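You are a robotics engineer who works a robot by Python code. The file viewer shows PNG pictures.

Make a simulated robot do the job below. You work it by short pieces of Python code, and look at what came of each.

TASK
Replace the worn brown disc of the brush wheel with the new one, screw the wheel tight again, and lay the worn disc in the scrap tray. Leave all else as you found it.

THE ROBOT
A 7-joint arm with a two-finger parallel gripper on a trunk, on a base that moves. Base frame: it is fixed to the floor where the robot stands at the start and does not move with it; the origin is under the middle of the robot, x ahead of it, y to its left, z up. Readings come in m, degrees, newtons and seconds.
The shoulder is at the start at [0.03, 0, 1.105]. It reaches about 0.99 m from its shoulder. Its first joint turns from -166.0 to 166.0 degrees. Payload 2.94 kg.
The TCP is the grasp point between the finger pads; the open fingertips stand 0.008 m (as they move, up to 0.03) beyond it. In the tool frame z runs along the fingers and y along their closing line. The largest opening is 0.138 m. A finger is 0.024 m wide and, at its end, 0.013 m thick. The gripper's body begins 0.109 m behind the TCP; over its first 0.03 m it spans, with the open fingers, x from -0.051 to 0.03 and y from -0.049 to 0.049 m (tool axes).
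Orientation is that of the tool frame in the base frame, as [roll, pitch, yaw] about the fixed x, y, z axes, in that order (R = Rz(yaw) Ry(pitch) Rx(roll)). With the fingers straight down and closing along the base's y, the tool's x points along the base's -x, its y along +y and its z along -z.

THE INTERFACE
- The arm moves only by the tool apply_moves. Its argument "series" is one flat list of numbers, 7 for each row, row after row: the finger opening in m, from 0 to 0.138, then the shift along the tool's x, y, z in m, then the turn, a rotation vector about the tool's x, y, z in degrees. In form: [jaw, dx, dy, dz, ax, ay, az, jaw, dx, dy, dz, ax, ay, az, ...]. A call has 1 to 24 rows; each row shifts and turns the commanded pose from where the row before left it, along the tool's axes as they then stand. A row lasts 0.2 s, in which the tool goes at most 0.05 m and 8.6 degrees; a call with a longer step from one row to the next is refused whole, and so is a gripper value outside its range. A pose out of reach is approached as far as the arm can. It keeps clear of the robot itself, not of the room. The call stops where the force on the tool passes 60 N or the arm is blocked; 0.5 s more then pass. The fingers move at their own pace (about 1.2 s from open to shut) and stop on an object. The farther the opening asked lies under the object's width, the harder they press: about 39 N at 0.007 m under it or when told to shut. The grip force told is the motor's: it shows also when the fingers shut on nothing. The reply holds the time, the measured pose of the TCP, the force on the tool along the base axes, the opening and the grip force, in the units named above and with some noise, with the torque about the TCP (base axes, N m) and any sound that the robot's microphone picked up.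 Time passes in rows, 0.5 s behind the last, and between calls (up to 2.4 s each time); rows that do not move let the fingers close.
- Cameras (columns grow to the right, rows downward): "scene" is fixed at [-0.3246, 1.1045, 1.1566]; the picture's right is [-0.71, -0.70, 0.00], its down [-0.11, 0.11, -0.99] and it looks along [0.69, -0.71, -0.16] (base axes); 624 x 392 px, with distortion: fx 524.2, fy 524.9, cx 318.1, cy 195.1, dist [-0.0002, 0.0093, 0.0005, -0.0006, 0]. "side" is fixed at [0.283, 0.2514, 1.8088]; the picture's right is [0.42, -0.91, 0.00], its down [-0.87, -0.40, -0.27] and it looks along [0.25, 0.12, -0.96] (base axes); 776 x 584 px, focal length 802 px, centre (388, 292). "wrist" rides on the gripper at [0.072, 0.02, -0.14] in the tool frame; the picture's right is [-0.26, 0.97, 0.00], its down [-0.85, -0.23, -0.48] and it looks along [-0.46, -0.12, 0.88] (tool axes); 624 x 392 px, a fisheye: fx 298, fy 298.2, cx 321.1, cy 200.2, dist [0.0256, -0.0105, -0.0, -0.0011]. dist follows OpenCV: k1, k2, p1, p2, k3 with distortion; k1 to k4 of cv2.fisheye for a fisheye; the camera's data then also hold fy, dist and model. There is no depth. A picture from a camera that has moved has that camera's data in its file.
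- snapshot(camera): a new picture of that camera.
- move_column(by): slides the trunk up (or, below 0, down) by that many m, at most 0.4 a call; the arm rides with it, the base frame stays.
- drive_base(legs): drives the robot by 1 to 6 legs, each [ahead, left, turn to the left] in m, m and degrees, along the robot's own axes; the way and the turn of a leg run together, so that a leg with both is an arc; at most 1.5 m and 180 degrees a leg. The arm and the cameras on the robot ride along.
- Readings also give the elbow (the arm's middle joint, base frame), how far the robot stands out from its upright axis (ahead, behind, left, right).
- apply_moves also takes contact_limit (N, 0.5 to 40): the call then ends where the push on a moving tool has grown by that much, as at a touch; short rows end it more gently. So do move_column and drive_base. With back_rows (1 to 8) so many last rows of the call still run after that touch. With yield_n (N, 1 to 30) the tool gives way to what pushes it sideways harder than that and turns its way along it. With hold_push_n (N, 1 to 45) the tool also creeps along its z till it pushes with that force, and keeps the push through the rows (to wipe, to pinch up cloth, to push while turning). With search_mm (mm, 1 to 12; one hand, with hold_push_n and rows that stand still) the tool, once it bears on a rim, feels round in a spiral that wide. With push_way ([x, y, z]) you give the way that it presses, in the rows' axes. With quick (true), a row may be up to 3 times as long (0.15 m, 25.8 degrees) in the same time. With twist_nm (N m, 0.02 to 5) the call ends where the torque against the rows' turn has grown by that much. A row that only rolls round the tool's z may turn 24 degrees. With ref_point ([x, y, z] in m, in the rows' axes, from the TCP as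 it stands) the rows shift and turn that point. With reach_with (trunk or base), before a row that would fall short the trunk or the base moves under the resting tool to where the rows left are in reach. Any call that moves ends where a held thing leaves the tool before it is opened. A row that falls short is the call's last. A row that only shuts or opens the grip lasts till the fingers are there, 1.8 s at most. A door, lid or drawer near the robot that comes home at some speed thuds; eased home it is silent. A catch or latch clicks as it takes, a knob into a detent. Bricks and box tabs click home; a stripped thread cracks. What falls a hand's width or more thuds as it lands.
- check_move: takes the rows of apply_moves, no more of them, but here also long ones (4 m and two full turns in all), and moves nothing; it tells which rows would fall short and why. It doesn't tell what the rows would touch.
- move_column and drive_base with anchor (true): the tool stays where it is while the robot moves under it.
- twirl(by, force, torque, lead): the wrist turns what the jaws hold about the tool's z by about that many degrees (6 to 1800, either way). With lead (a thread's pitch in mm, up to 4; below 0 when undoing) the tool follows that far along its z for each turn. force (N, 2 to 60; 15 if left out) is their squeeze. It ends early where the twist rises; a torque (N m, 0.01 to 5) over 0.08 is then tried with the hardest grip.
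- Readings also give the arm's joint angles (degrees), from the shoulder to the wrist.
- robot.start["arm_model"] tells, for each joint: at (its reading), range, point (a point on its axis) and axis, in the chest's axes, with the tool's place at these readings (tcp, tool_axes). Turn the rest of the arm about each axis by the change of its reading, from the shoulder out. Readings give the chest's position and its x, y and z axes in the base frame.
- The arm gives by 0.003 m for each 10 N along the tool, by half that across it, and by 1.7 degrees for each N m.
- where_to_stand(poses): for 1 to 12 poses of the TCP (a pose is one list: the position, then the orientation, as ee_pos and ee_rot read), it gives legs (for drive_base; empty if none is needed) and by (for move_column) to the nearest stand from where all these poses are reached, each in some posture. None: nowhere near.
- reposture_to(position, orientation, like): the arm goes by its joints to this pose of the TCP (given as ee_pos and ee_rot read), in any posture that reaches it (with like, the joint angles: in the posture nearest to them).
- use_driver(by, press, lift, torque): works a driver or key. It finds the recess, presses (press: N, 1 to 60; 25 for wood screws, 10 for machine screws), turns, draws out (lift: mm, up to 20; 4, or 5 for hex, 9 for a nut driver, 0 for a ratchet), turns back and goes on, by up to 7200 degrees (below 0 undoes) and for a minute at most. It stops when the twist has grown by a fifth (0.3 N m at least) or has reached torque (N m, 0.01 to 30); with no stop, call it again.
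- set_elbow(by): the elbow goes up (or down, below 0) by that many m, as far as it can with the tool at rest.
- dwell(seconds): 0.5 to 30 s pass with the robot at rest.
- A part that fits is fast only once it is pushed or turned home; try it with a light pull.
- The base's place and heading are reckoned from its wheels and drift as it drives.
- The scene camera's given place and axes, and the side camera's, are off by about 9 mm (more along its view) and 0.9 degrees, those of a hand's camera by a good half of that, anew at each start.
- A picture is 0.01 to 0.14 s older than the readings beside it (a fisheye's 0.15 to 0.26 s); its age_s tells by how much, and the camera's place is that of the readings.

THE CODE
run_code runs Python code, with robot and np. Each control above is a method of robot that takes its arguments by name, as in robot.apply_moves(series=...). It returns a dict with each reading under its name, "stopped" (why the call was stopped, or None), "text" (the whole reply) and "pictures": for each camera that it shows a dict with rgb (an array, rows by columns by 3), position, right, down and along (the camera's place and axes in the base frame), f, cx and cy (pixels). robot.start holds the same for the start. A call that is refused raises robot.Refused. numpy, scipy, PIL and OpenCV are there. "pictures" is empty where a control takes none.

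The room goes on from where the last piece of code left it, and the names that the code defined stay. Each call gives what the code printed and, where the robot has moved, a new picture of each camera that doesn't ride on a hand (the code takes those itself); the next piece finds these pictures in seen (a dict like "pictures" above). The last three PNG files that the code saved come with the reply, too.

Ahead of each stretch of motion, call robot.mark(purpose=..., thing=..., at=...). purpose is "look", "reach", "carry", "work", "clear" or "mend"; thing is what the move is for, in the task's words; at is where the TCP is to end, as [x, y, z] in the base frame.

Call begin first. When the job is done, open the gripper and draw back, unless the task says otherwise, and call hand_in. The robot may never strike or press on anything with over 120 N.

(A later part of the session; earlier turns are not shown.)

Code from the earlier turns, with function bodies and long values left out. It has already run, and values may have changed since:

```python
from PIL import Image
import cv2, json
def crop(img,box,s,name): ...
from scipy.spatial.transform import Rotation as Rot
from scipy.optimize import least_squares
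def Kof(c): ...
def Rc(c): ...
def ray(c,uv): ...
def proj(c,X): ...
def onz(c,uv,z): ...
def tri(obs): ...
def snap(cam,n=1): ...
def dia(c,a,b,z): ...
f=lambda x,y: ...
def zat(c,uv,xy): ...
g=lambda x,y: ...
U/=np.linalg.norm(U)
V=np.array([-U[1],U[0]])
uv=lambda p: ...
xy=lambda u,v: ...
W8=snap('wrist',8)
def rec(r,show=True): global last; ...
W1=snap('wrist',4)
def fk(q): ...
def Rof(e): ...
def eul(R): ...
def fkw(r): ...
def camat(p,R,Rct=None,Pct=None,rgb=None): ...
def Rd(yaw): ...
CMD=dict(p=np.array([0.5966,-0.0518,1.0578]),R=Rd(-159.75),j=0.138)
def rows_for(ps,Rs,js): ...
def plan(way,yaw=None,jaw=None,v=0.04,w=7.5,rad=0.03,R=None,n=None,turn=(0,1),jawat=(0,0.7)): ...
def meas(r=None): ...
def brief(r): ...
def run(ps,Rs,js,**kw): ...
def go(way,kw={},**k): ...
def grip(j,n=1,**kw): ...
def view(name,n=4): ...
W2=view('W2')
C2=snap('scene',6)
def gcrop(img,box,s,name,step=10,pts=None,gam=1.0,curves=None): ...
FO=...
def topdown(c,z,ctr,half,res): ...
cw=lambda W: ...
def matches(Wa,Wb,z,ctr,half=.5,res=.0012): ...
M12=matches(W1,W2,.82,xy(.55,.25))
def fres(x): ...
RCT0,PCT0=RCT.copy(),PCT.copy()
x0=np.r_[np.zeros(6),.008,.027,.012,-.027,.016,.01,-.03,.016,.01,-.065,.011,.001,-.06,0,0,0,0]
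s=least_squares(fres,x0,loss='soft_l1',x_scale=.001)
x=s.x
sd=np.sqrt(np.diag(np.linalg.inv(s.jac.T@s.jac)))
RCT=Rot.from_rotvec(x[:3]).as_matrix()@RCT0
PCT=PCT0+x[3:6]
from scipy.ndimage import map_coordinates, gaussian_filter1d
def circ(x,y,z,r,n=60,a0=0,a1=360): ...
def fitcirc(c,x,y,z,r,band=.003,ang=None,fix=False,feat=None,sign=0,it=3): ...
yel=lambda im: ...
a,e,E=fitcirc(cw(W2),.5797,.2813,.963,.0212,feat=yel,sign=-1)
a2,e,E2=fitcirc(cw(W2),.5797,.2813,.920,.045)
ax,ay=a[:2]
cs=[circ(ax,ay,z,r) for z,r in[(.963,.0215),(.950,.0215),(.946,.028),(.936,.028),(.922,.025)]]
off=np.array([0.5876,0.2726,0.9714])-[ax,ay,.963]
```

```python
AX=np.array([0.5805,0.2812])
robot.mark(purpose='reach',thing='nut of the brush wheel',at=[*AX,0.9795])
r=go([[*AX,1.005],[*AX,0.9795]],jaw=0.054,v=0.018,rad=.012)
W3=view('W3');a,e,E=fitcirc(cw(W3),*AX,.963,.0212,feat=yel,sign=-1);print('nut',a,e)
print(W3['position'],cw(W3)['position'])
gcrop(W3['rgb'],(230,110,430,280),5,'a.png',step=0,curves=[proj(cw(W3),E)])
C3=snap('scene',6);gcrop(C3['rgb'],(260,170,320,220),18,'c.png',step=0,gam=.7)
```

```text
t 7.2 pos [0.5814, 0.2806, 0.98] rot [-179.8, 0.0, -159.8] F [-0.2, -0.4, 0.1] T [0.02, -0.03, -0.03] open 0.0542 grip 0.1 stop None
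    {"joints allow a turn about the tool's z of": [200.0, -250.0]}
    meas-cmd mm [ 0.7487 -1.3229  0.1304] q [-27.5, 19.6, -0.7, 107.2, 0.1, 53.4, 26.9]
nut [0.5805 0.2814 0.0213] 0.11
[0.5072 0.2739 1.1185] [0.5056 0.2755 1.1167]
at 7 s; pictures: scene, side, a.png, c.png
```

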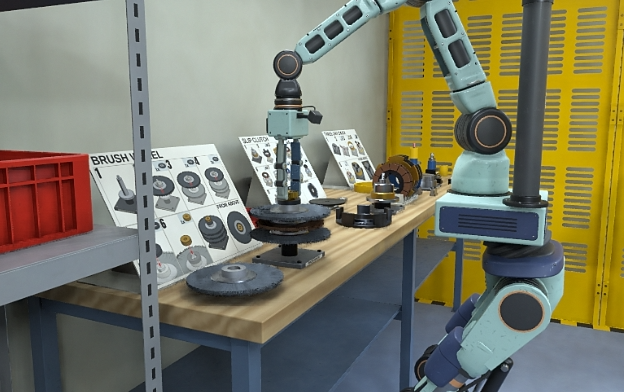

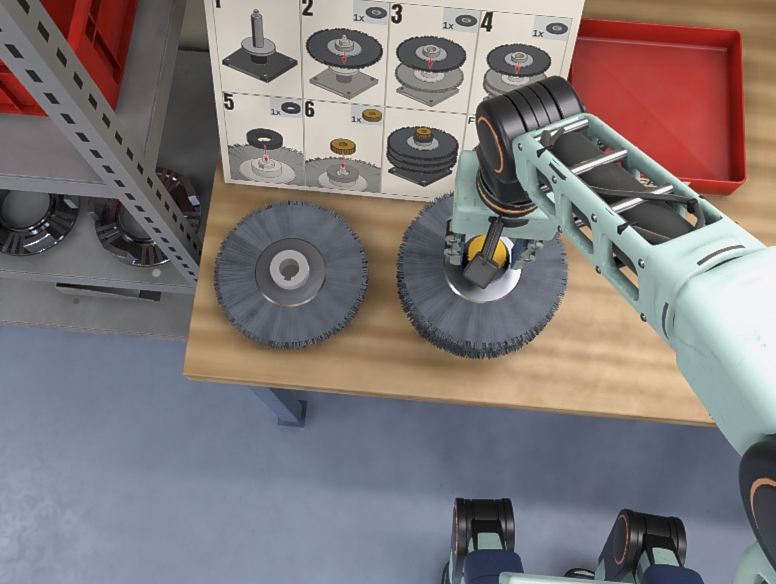

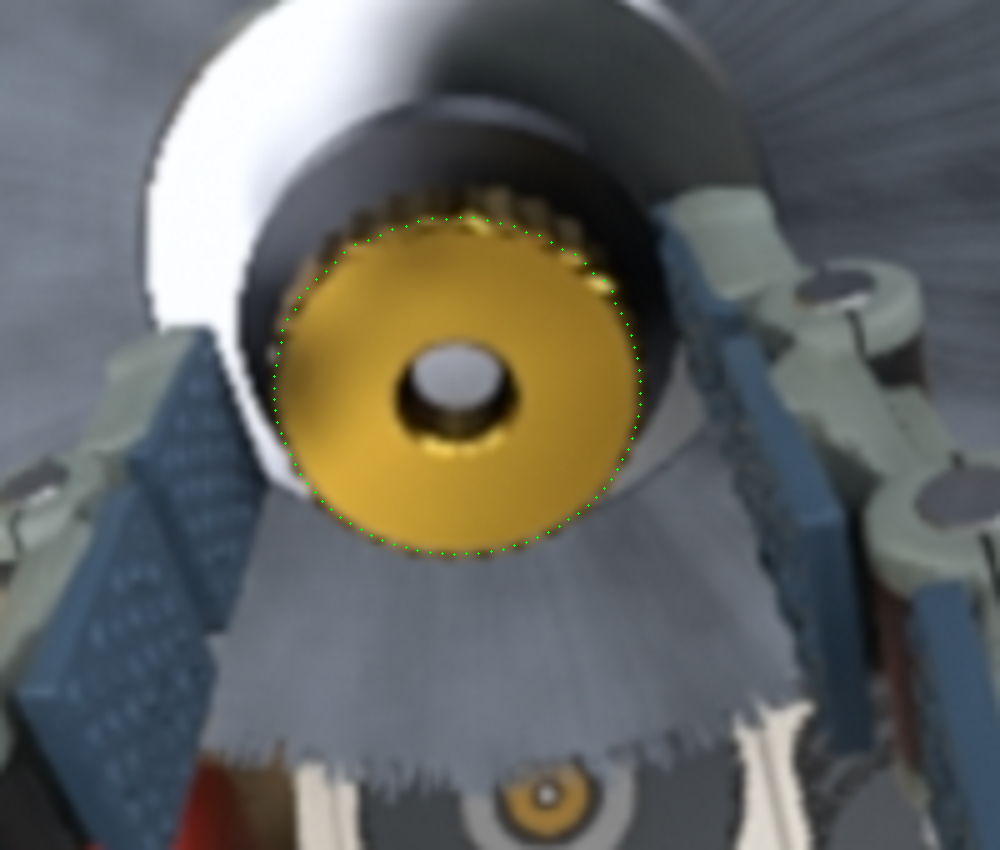

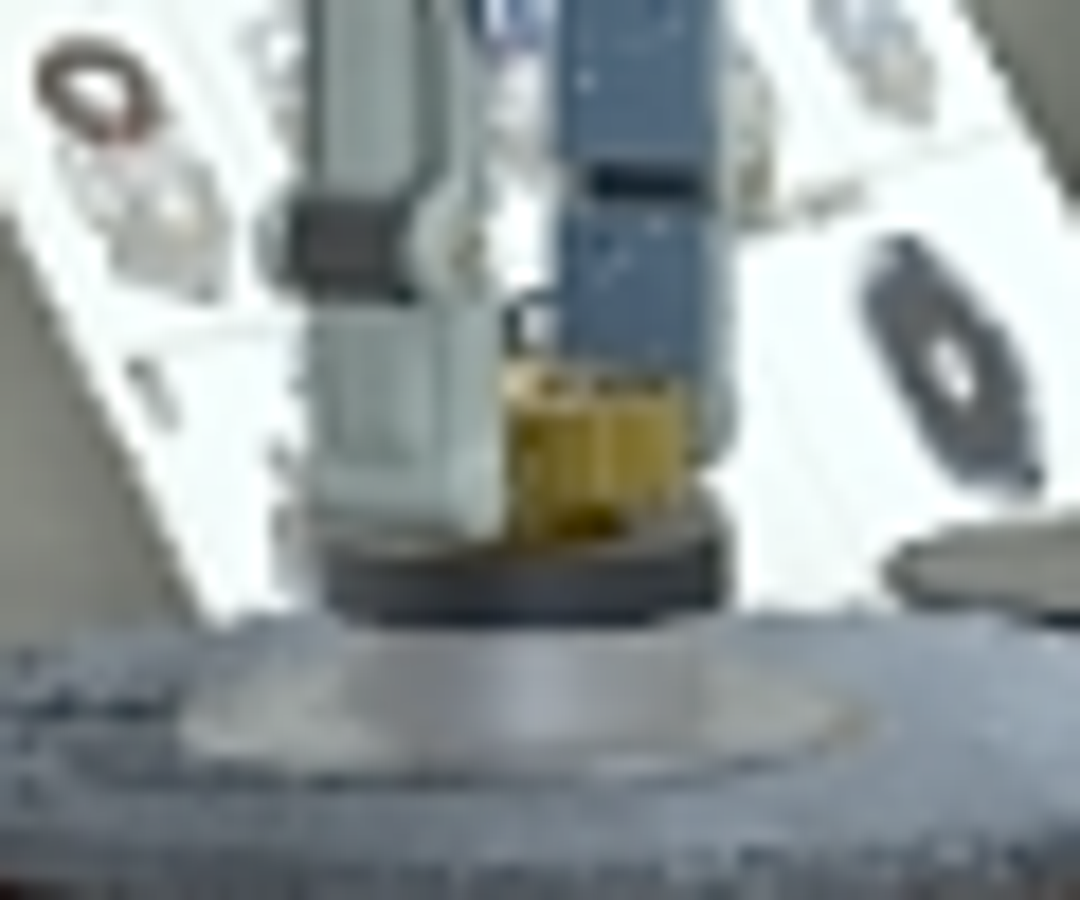

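```python
robot.mark(purpose='work',thing='nut of the brush wheel',at=[*AX,0.9815])
r=rec(robot.twirl(by=-360,force=25,torque=2.0,lead=-2.0))
p,R=meas();print(p,eul(R))
W4=view('W4');T=camat(np.zeros(3),Rd(-160),rgb=W4['rgb'])
gcrop(W4['rgb'],(230,110,430,280),5,'a.png',step=0)
C4=snap('scene',6);gcrop(C4['rgb'],(260,170,320,220),18,'c.png',step=0,gam=.7)
```

```text
clock: 19.8
ee_pos: [0.5828, 0.2814, 0.983]
ee_rot: [-180.0, 0.0, 20.1]
ft_force: [-0.4, 0.4, -0.8]
mean force: [0.02, -0.25, -1.14]
ft_torque: [-0.02, 0.01, 0.0]
opening: 0.065
gripper_force: 0.0
joint angles: [14.3, 27.7, 51.9, 107.0, -25.6, 57.7, -131.3]
elbow: [0.4539, -0.0075, 1.4143]
trunk travel left (down, up): [-0.326, 0.128]
robot x, y, heading: [0.2445, -0.0604, 20.1]
stands out: [0.532, 0.283, 0.283, 0.283]
chest position: [0.2448, -0.0629, 1.1058]
chest axes: [[0.9379, 0.3468, 0.0], [-0.3468, 0.9379, 0.0], [0.0, 0.0, 1.0]]
fingers rolled: -360.0
strokes: 3
[0.5824 0.2807 0.9826] [-179.9653   -0.0161   20.0949]
at 20 s; pictures: scene, side, a.png, c.png
```

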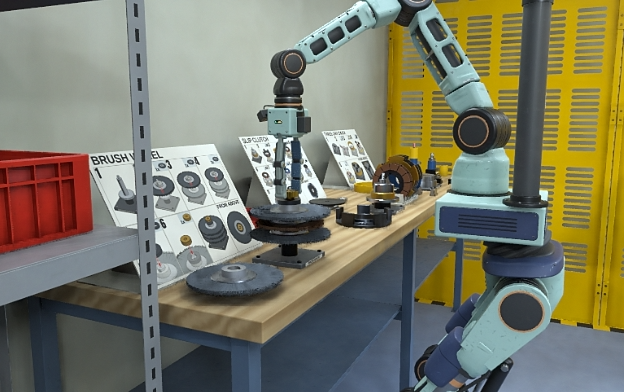

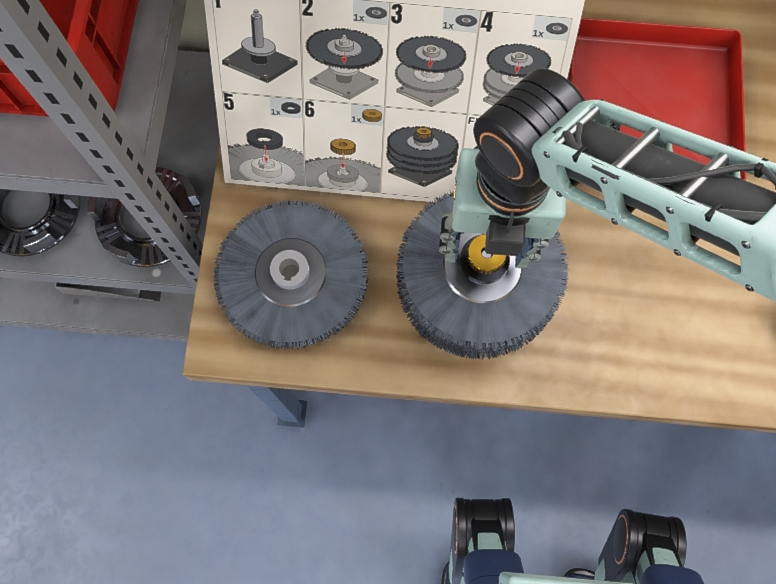

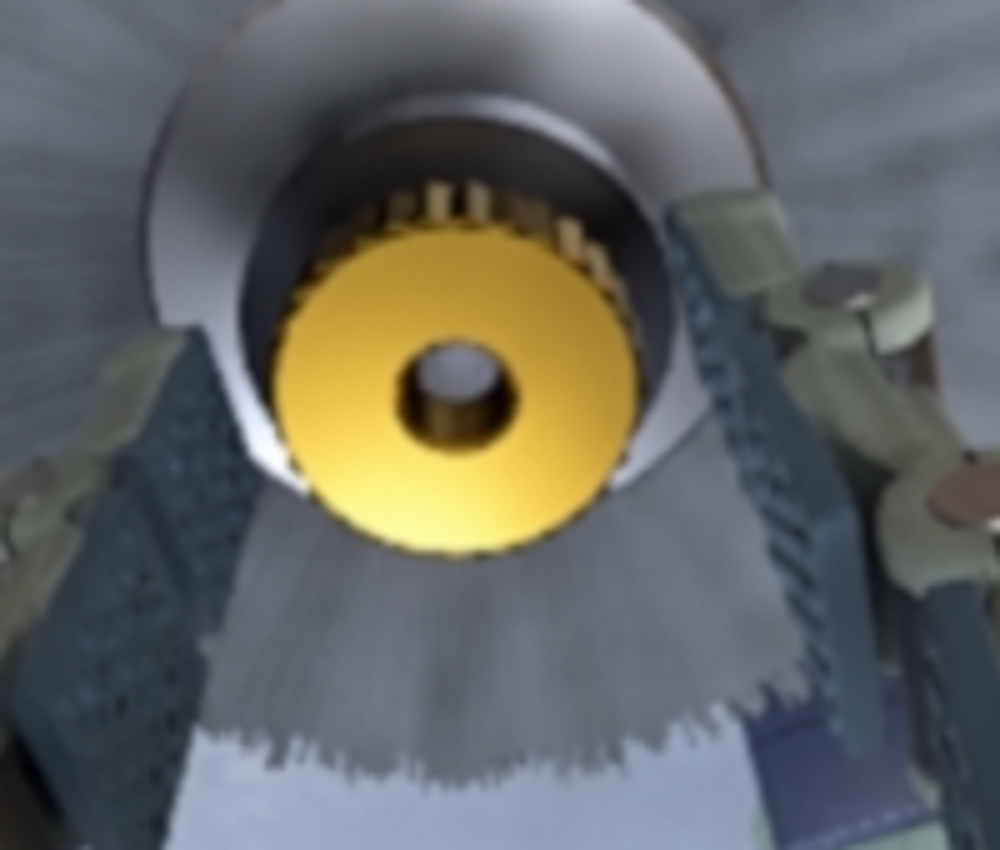

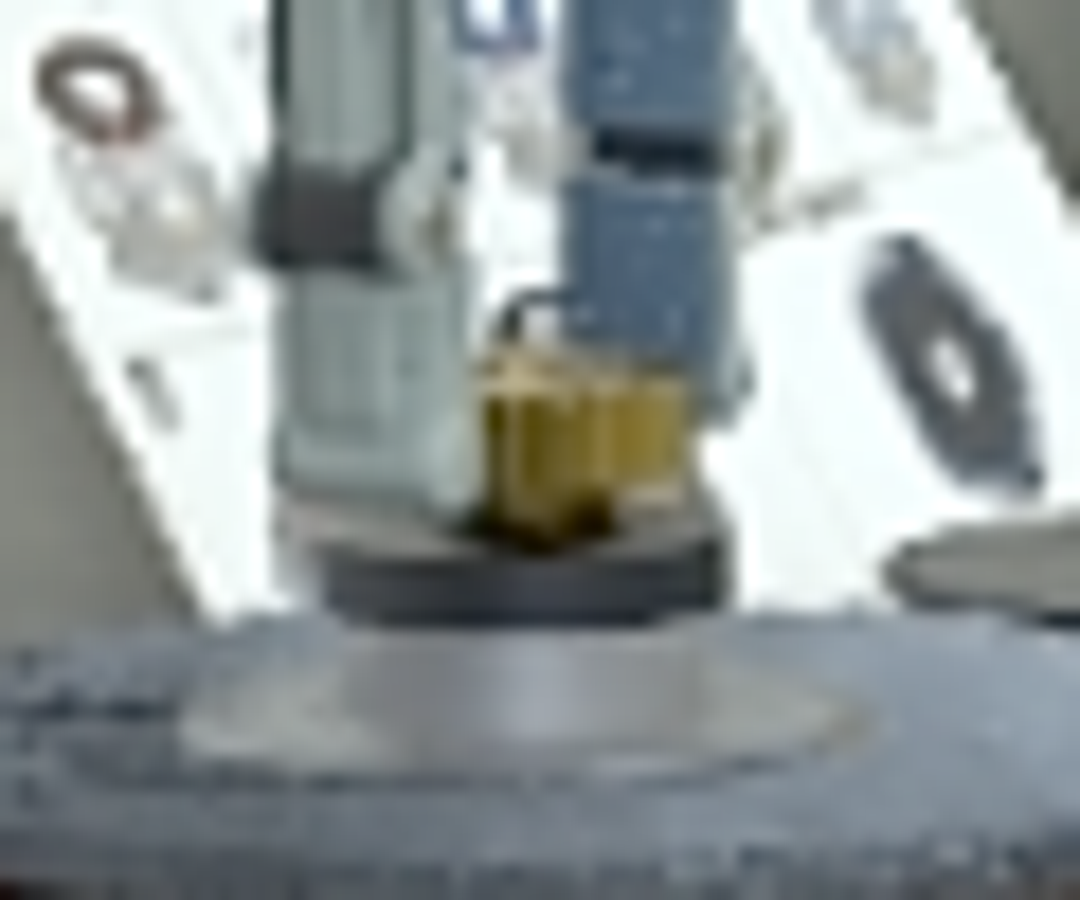

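```python
W4=view('W4',6);C4=snap('scene',6)
def rel(W,zt):  # camera with the tool at the origin, yaw -160
    return camat(np.array([0,0,zt]),Rd(-160),rgb=W['rgb'])
for W,zt,zn in((W3,.9795,.963),(W4,.9815,.965),(W4,.9826,.965)):
    T=rel(W,zt)
    print(fitcirc(T,0,0,zn,.0212,feat=yel,sign=-1)[:2],fitcirc(T,0,0,.920,.0443,ang=np.arange(100,280,3))[:2],fitcirc(T,0,0,zn,.0068,band=.002,feat=yel,sign=1)[:2])
print(W4['position'],camat(*meas())['position'])
for Cc in (C2,C3,C4): print(np.round(yel(Cc['rgb'].astype(float))[187:202,294:297].mean(1)))
gcrop(W4['rgb'],(230,110,430,280),5,'a.png',step=0)
```

```text
(array([0.    , 0.0002, 0.0213]), 0.11) (array([0.0008, 0.0002, 0.0444]), 0.09) (array([-0.0003,  0.0002,  0.0065]), 0.08)
(array([0.0005, 0.0001, 0.0211]), 0.06) (array([0.0006, 0.0002, 0.0442]), 0.07) (array([0.0002, 0.0002, 0.0068]), 0.08)
(array([0.001 , 0.0001, 0.0212]), 0.06) (array([0.001 , 0.0003, 0.0445]), 0.07) (array([0.0008, 0.0003, 0.0068]), 0.07)
[0.6571 0.2872 1.1211] [0.6573 0.2864 1.1198]
[-10.  -9.  -0.  19.  40.  57.  66.  70.  70.  62.  45.  26.  13.   5.
  -2.]
[-37. -34. -25.  -7.  20.  48.  65.  71.  70.  63.  46.  27.  13.   6.
  -3.]
[-36. -29. -12.  15.  46.  65.  73.  74.  67.  53.  32.  15.   6.   0.
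  -5.]
at 20 s; pictures: a.png
```

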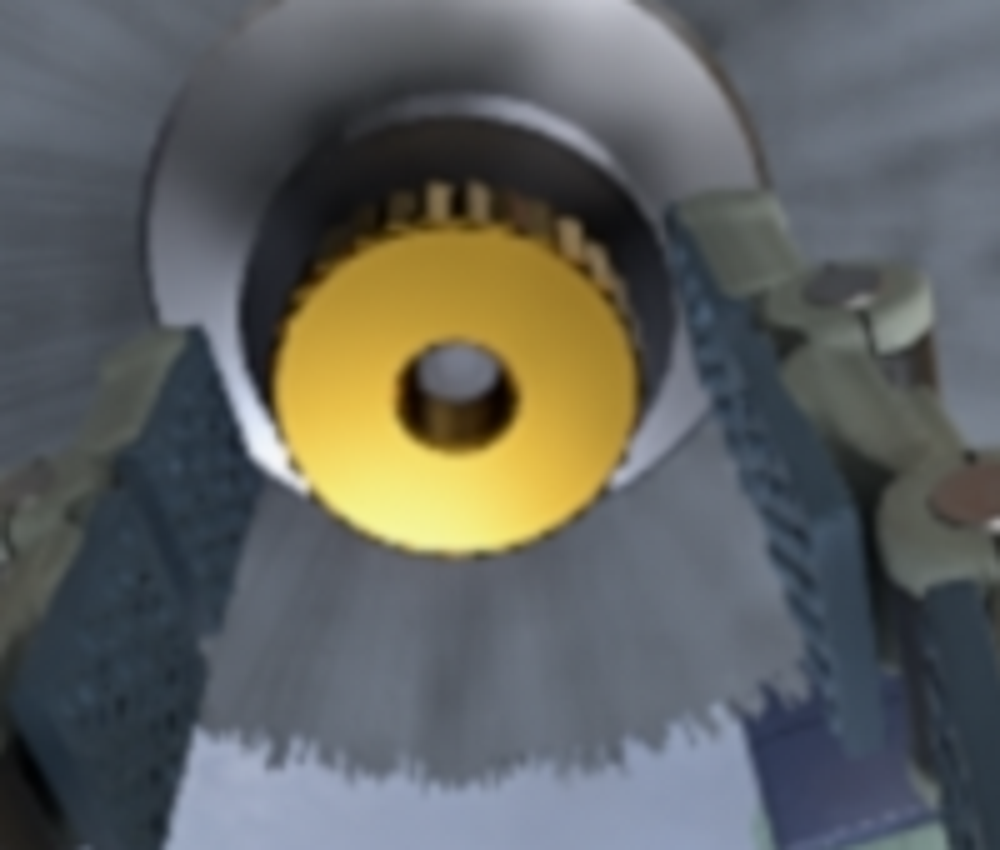

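```python
robot.mark(purpose='work',thing='nut of the brush wheel',at=[0.5815,0.281,0.992])
r=rec(robot.twirl(by=-1800,force=20,torque=1.0,lead=-1.75))
p,R=meas();print(p,eul(R))
W5=view('W5')
gcrop(W5['rgb'],(230,110,430,280),5,'a.png',step=0)
C5=snap('scene',6);gcrop(C5['rgb'],(260,170,320,220),18,'c.png',step=0,gam=.7)
```

```text
clock: 72.2
ee_pos: [0.5822, 0.2812, 0.9938]
ee_rot: [-179.7, 0.3, 70.5]
ft_force: [-0.6, 0.3, -1.1]
ft_torque: [0.03, 0.01, -0.01]
opening: 0.0441
gripper_force: 37.7
joint angles: [27.0, 41.2, 75.1, 105.7, -42.7, 68.7, -167.8]
elbow: [0.517, -0.047, 1.3702]
trunk travel left (down, up): [-0.326, 0.128]
robot x, y, heading: [0.2445, -0.0604, 20.1]
stands out: [0.521, 0.283, 0.283, 0.283]
chest position: [0.2448, -0.0622, 1.105]
chest axes: [[0.9379, 0.3468, -0.0001], [-0.3468, 0.9379, -0.0001], [0.0001, 0.0001, 1.0]]
fingers rolled: -1310.0
strokes: 8
stopped: it has come off its thread and is still held
[0.582  0.2811 0.9933] [-179.6532    0.3068   70.4616]
at 72 s; pictures: scene, side, a.png, c.png
```

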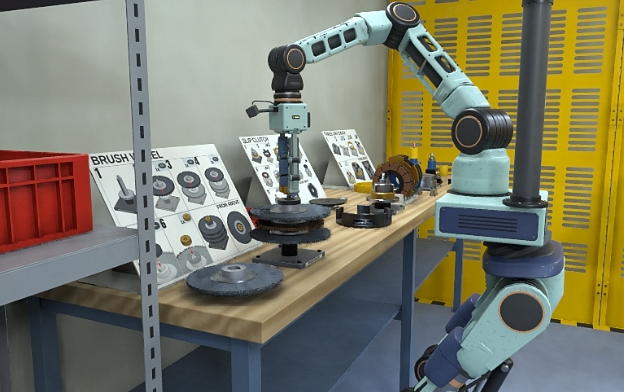

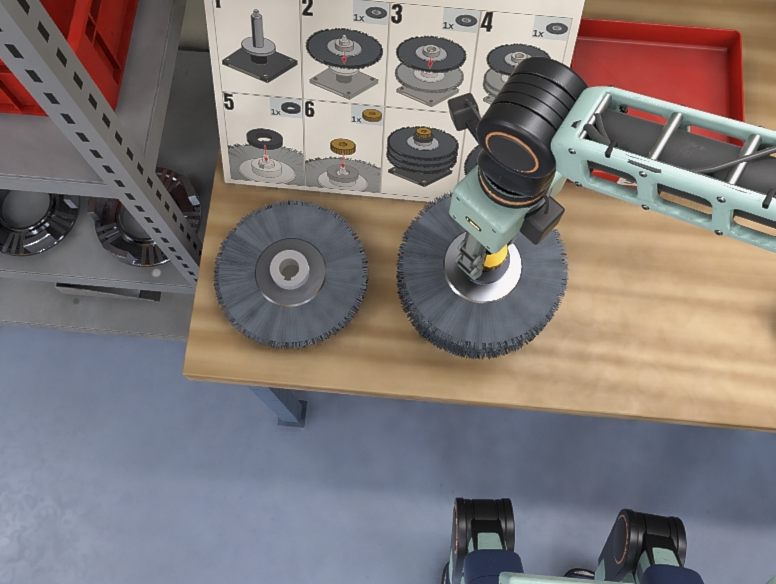

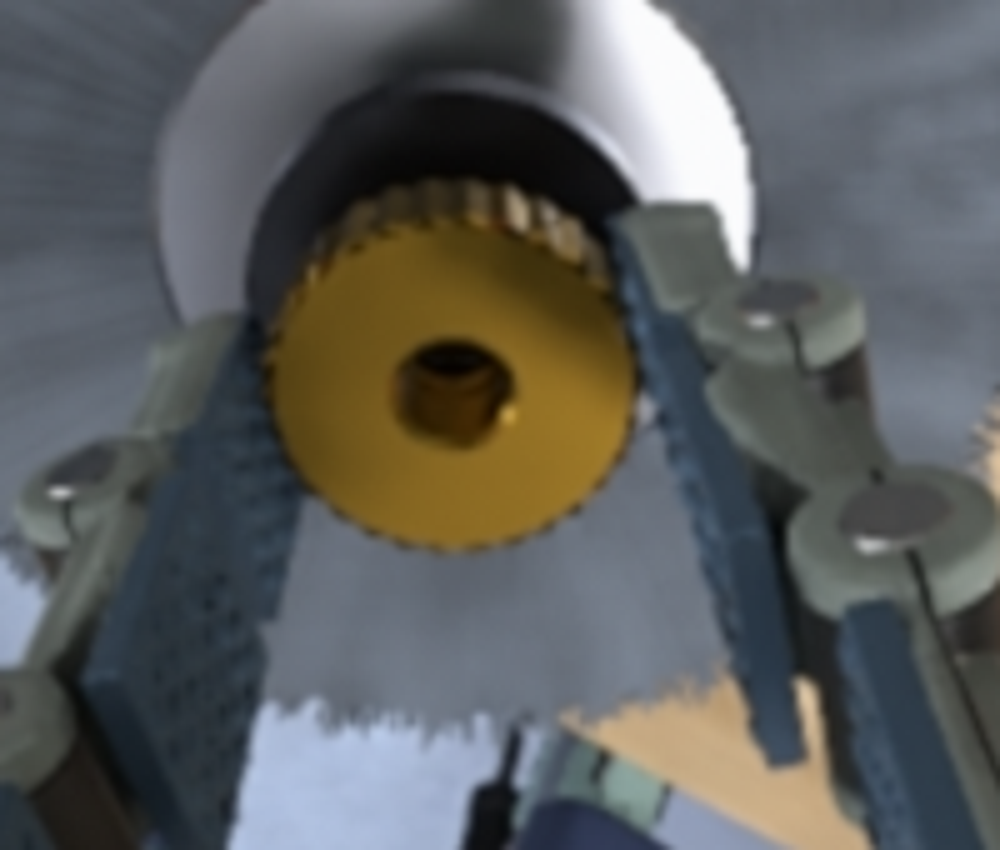

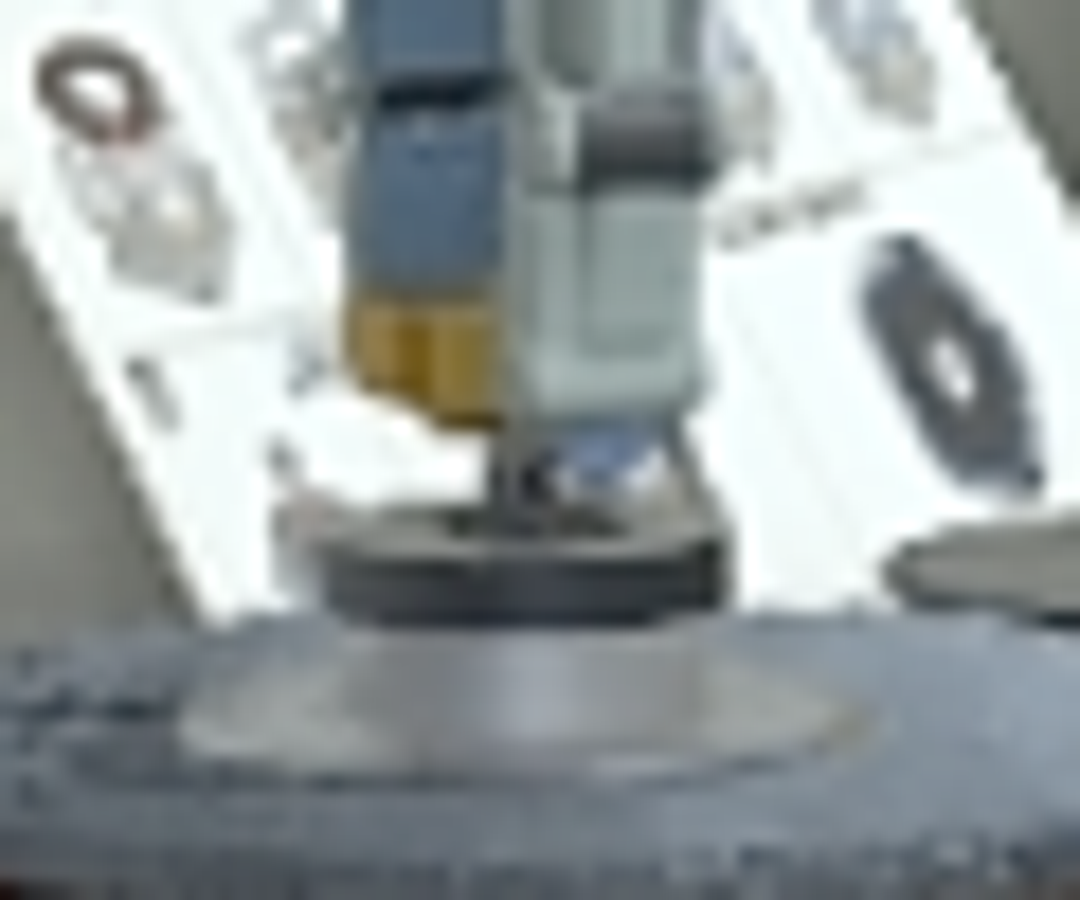

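```python
def sync(j=None,level=False):
    p,R=meas();CMD.update(p=p,R=Rd(eul(R)[2]) if level else R)
    if j is not None: CMD['j']=j
sync(0.036)
NUTXY=xy(.70,.235)
robot.mark(purpose='carry',thing='nut of the brush wheel',at=[*NUTXY,0.833])
p=CMD['p']
r=go([[p[0],p[1],1.025],[*xy(.56,.2),1.0],[*NUTXY,0.90],[*NUTXY,0.846]],yaw=-45,w=8.4,turn=(.03,.97),rad=.03)
C6=snap('scene',4);gcrop(C6['rgb'],(250,140,370,240),9,'c.png',step=0,gam=.8)
W6=view('W6');crop(W6['rgb'],(0,0,624,392),2,'a.png')
```

```text
t 76.0 pos [0.797, -0.0177, 0.8451] rot [-180.0, -0.2, -44.7] F [0.2, 0.3, -1.1] T [0.01, -0.03, -0.01] open 0.0441 grip 38.5 stop None
    {"joints allow a turn about the tool's z of": [350.0, -80.0]}
    meas-cmd mm [ 0.8269 -0.2551 -0.4579] q [45.4, 48.9, 40.9, 96.6, -40.1, 50.0, -102.4]
at 76 s; pictures: scene, side, c.png, a.png
```

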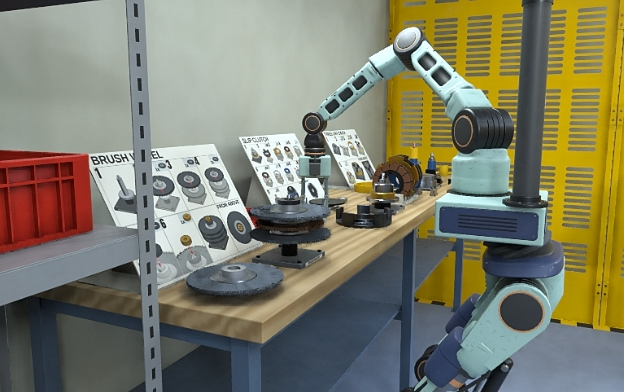

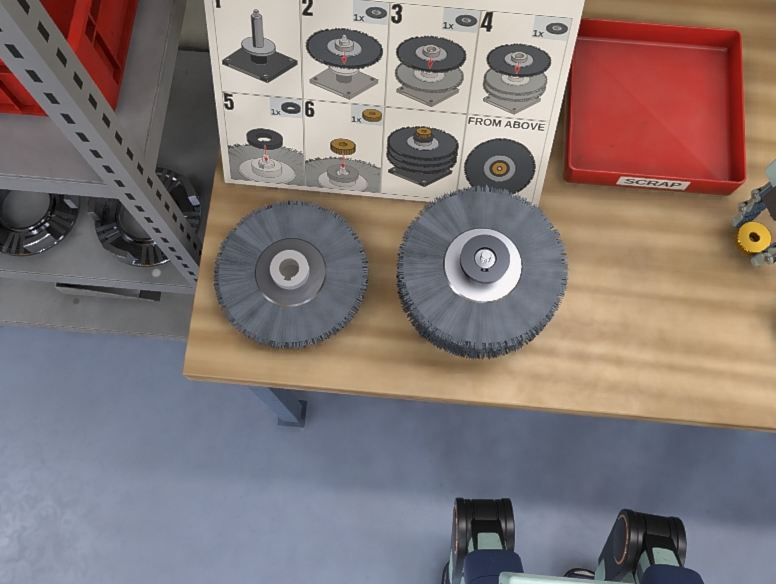

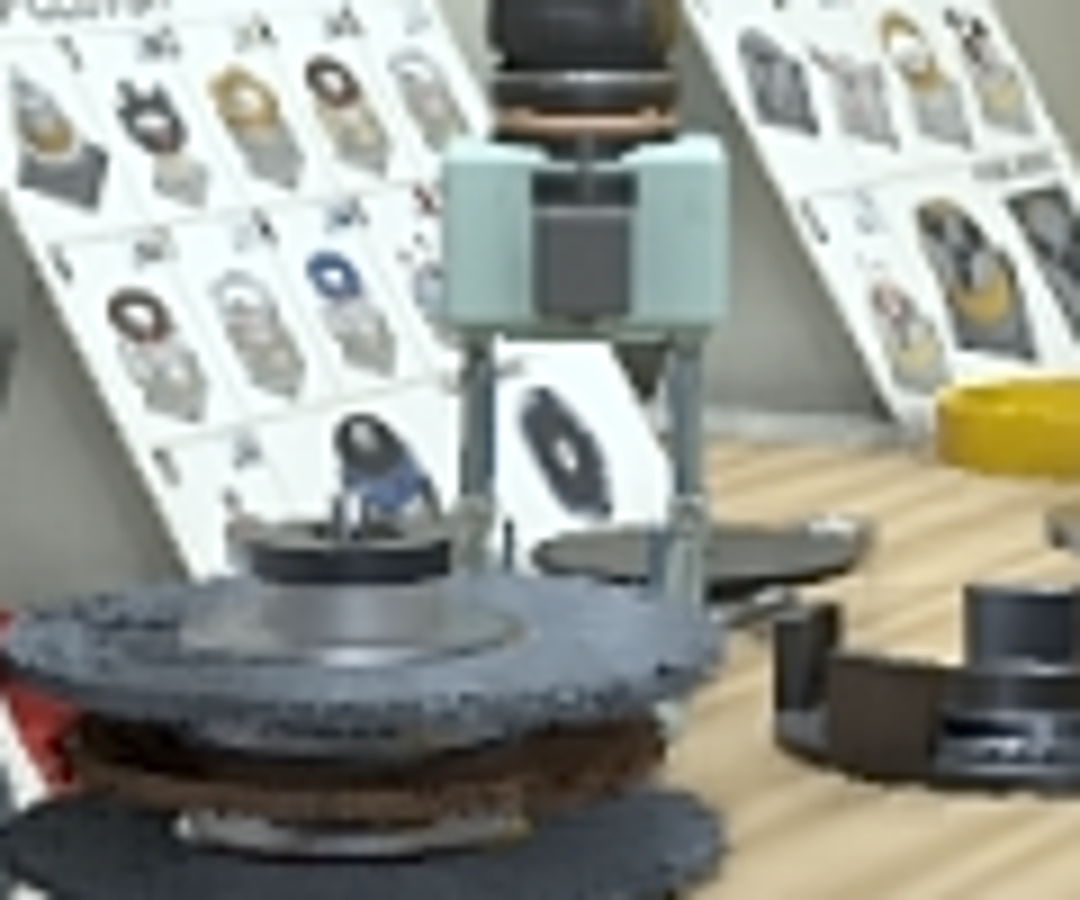

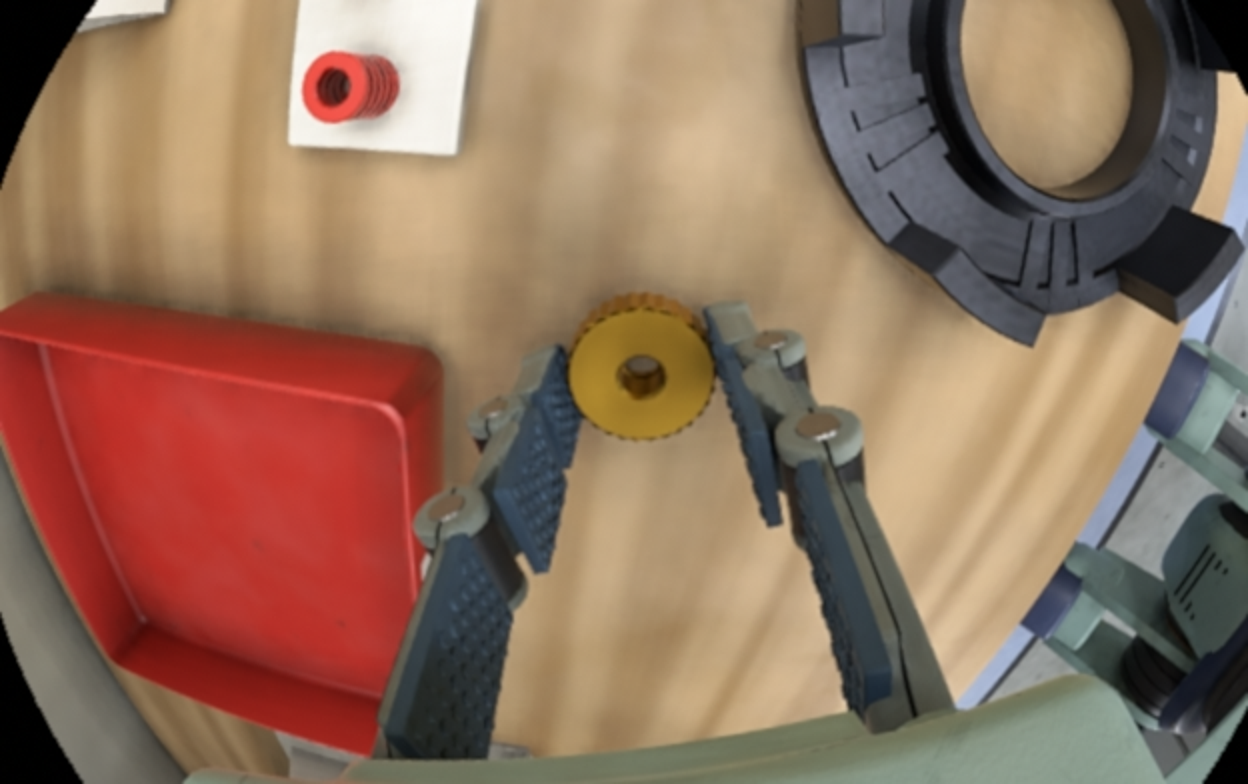

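```python
S6=snap('side',6);gcrop(S6['rgb'],(450,225,520,295),14,'b.png',step=0,gam=.8)
def down(z,step=.002,lim=3,**kw):
    p=CMD['p'].copy();n=int(np.ceil((p[2]-z)/step-1e-9));ps=[np.r_[p[:2],zz] for zz in np.linspace(p[2],z,n+1)[1:]]
    r=run(ps,[CMD['R']]*n,[CMD['j']]*n,contact_limit=lim,**kw)
    if r['stopped']: CMD['p']=np.r_[p[:2],meas()[0][2]]
    return r
r=down(.824,.002,2.5);print(r['text'])
```

```text
t 78.2 pos [0.7957, -0.0176, 0.8336] rot [-180.0, -0.2, -44.6] F [0.5, -0.7, 0.7] T [0.02, 0.05, 0.02] open 0.0441 grip 38.6 stop stopped in row 8: the force on the tool changed by as much as was asked; the commanded pose now lies on the row's line, as far along as the tool got
    {"joints allow a turn about the tool's z of": [350.0, -80.0], 'stopped in row 8': "the force on the tool changed by as much as was asked; the commanded pose now lies on the row's line, as far along as the tool got"}
    meas-cmd mm [ 0.2485 -0.0554  9.8964] q [44.8, 50.0, 40.0, 96.6, -40.8, 48.8, -102.1]
clock: 78.2
ee_pos: [0.7957, -0.0176, 0.8336]
ee_rot: [-180.0, -0.2, -44.6]
ft_force: [0.5, -0.7, 0.7]
ft_torque: [0.02, 0.05, 0.02]
opening: 0.0441
gripper_force: 38.6
joint angles: [44.8, 50.0, 40.0, 96.6, -40.8, 48.8, -102.1]
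elbow: [0.545, -0.1532, 1.314]
joints allow a turn about the tool's z of: [350.0, -80.0]
trunk travel left (down, up): [-0.326, 0.128]
robot x, y, heading: [0.2445, -0.0604, 20.1]
stands out: [0.588, 0.283, 0.283, 0.283]
chest position: [0.2447, -0.0623, 1.1053]
chest axes: [[0.9379, 0.3468, 0.0], [-0.3468, 0.9379, 0.0], [0.0, 0.0, 1.0]]
stopped in row 8: the force on the tool changed by as much as was asked; the commanded pose now lies on the row's line, as far along as the tool got
at 78 s; pictures: scene, side, b.png
```

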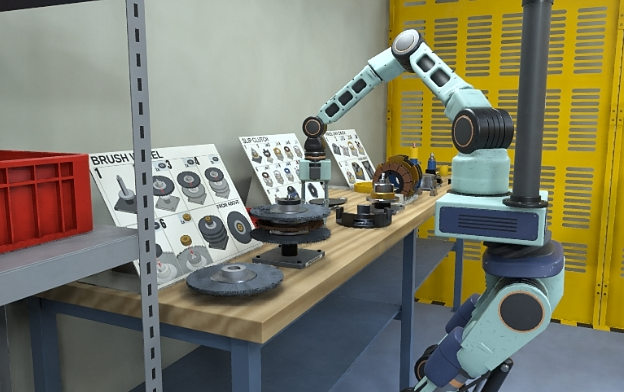

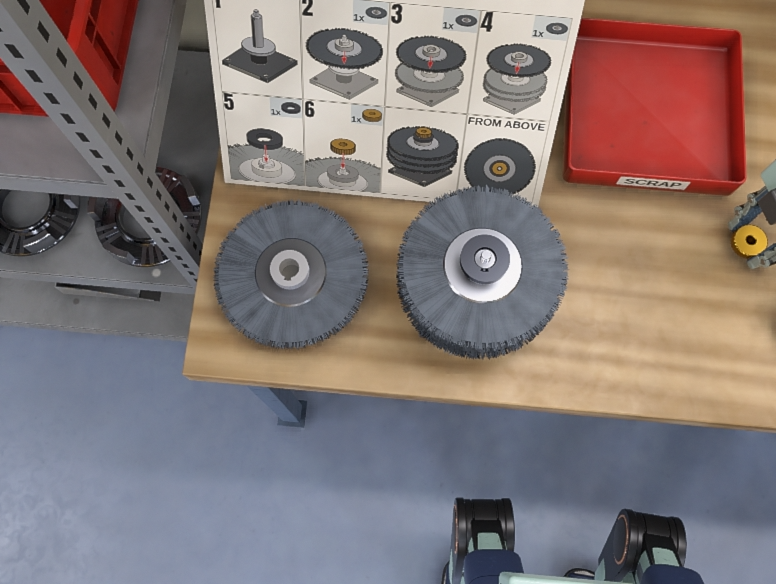

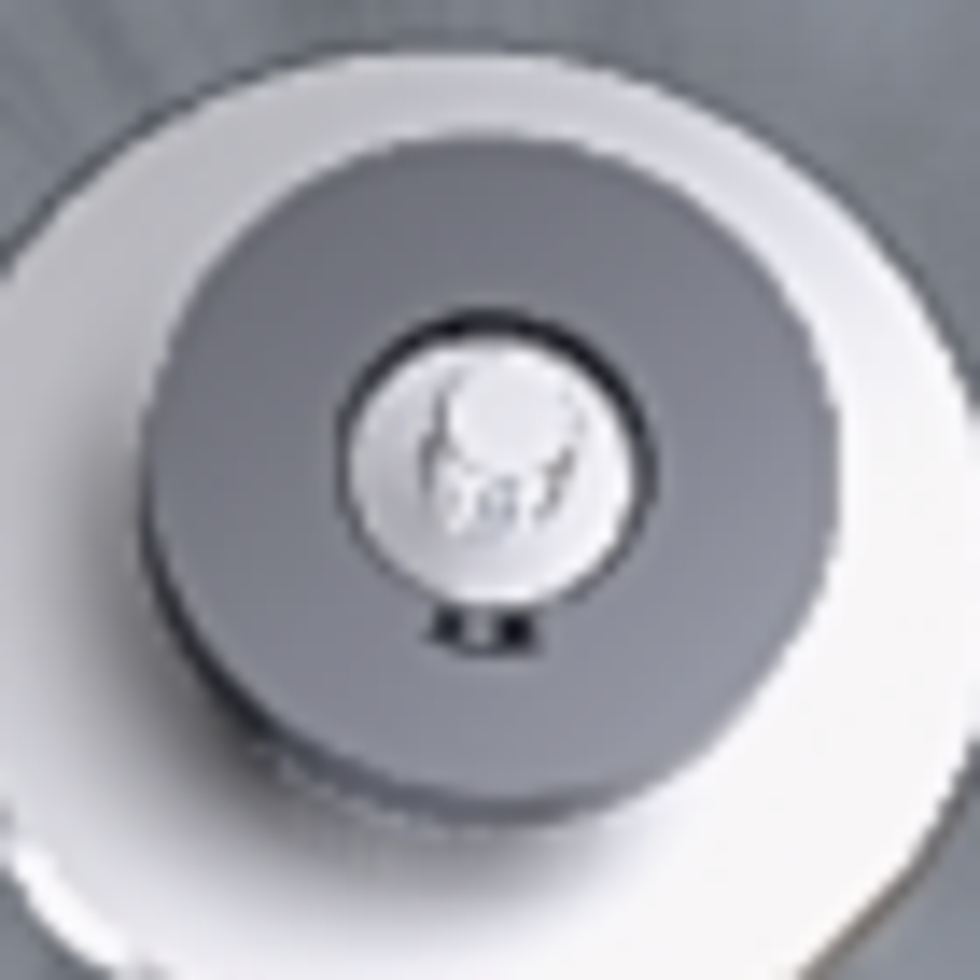

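```python
NUTPOSE=dict(CMD)
robot.mark(purpose='clear',thing='nut of the brush wheel',at=[*NUTXY,0.89])
grip(0.056)
AX=np.array([0.5812,0.2811])
robot.mark(purpose='reach',thing='washer of the brush wheel',at=[*AX,0.966])
r=go([[*NUTXY,0.91],[*xy(.54,.19),1.015],[*AX,1.015],[*AX,0.99]],yaw=-160,w=8.4,turn=(.05,.97),jaw=.068,jawat=(.15,1))
W7=view('W7');print(W7['position'],cw(W7)['position'])
a,e,E=fitcirc(cw(W7),*AX,.920,.0443,ang=np.arange(100,290,3));print('flange',a,e)
a,e,E2=fitcirc(cw(W7),*AX,.945,.0275);print('washer',a,e)
gcrop(W7['rgb'],(250,100,400,240),7,'a.png',step=0,curves=[proj(cw(W7),E),proj(cw(W7),E2)],gam=.7)
```

```text
t 78.7 pos [0.7957, -0.0175, 0.8335] rot [-180.0, -0.2, -44.6] F [0.4, -0.3, -0.9] T [-0.04, -0.01, 0.02] open 0.0554 grip 0.1 stop None
    {'mean force': [-0.17, -0.15, -0.24], "joints allow a turn about the tool's z of": [350.0, -80.0]}
    meas-cmd mm [0.256  0.0212 0.    ] q [44.8, 50.0, 40.0, 96.6, -40.8, 48.8, -102.1]
t 82.6 pos [0.5812, 0.2814, 0.9897] rot [-179.9, -0.1, -159.7] F [-0.7, 0.4, -0.5] T [-0.02, 0.0, 0.02] open 0.0676 grip 0.1 stop None
    {"joints allow a turn about the tool's z of": [140.0, -250.0]}
    meas-cmd mm [-0.1412 -0.2321 -0.036 ] q [1.1, 21.7, 34.2, 106.4, -14.6, 56.4, 39.3]
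[0.507  0.2727 1.1291] [0.5063 0.2754 1.1272]
flange [0.5828 0.2809 0.0444] 0.1
washer [0.5821 0.281  0.0279] 0.05
at 83 s; pictures: scene, side, a.png
```

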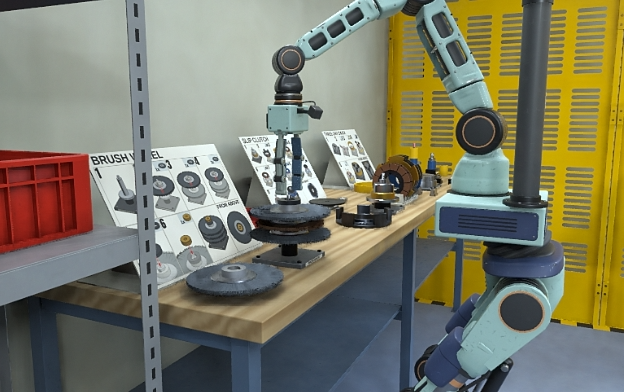

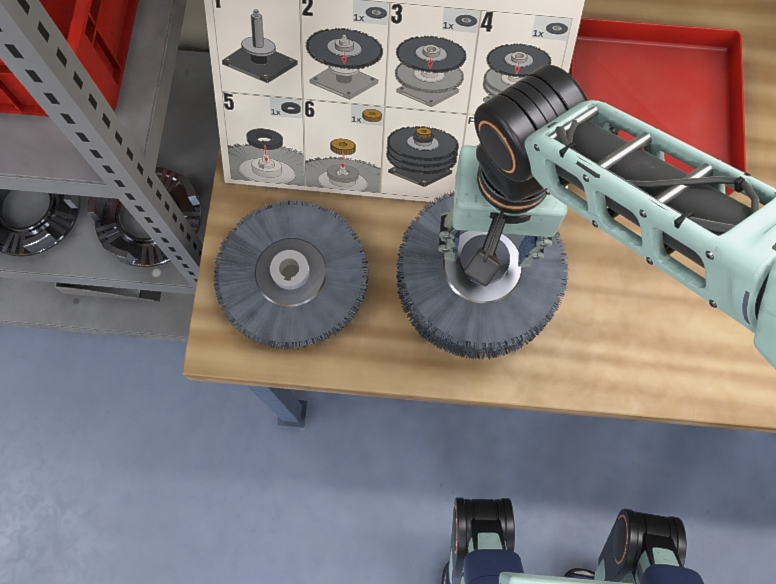

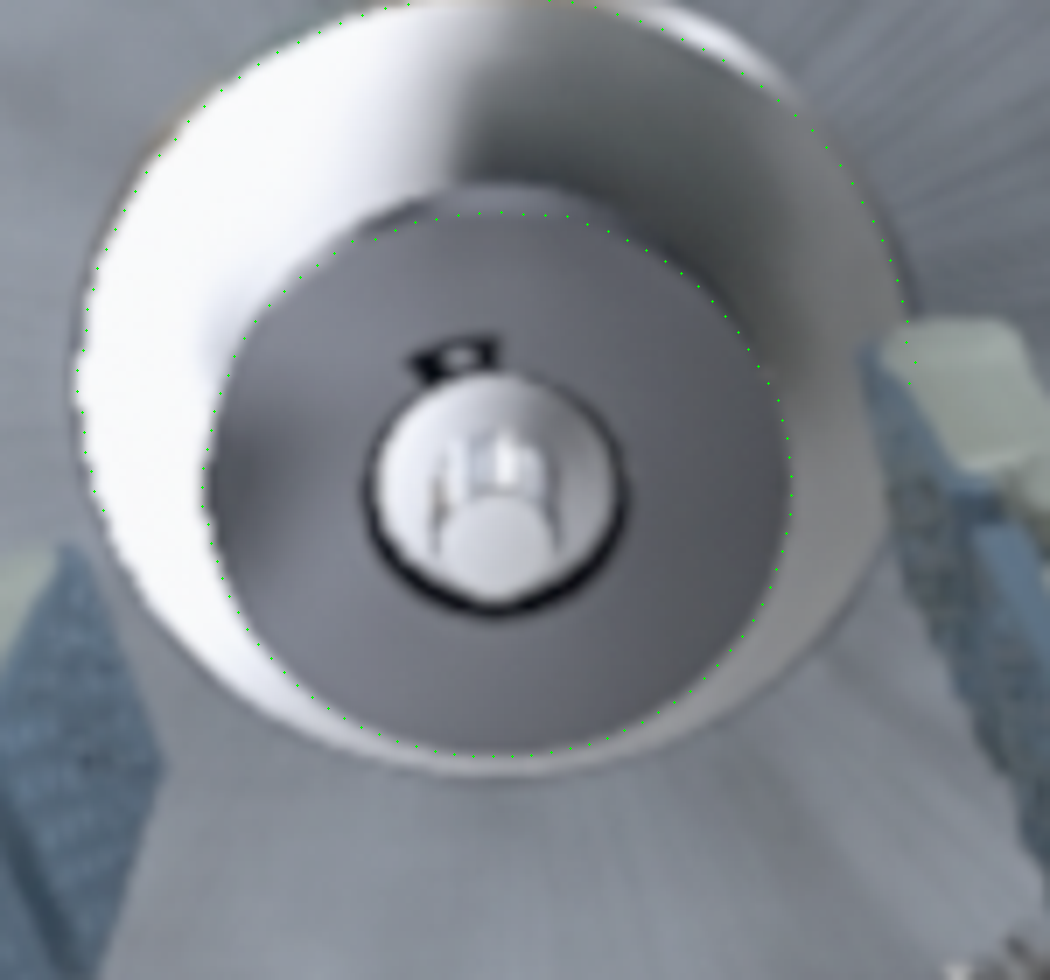

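```python
AX=np.array([0.5818,0.2810])
r=go([[*AX,0.9658]],v=.014)
r=grip(0.049)
WASHGRIP=dict(CMD)
W8b=view('W8b')
a,e,E2=fitcirc(cw(W8b),*AX,.945,.0279,ang=np.r_[150:260:3,-40:70:3]);print('washer',a,e)
gcrop(W8b['rgb'],(240,110,410,250),6,'a.png',step=0,curves=[proj(cw(W8b),E2)],gam=.7)
C8b=snap('scene',4);gcrop(C8b['rgb'],(260,170,320,220),14,'c.png',step=0,gam=.7)
```

```text
t 83.4 pos [0.5827, 0.2808, 0.9658] rot [-179.9, -0.1, -159.6] F [0.6, -0.7, -0.1] T [0.05, -0.02, 0.0] open 0.0676 grip 0.0 stop None
    {"joints allow a turn about the tool's z of": [150.0, -250.0]}
    meas-cmd mm [ 0.0727 -0.3593  0.2158] q [0.1, 23.8, 33.1, 107.9, -16.1, 53.1, 40.5]
t 84.5 pos [0.5826, 0.2812, 0.9657] rot [-179.9, 0.0, -160.0] F [0.1, -0.7, 0.2] T [0.03, -0.03, 0.0] open 0.0556 grip 38.0 stop None
    {'mean force': [-0.37, 0.4, 0.36], "joints allow a turn about the tool's z of": [150.0, -250.0]}
    meas-cmd mm [0.1737 0.068  0.0609] q [0.0, 23.8, 33.0, 107.9, -16.1, 53.0, 40.9]
washer [0.5818 0.2808 0.0281] 0.1
at 85 s; pictures: scene, side, a.png, c.png
```

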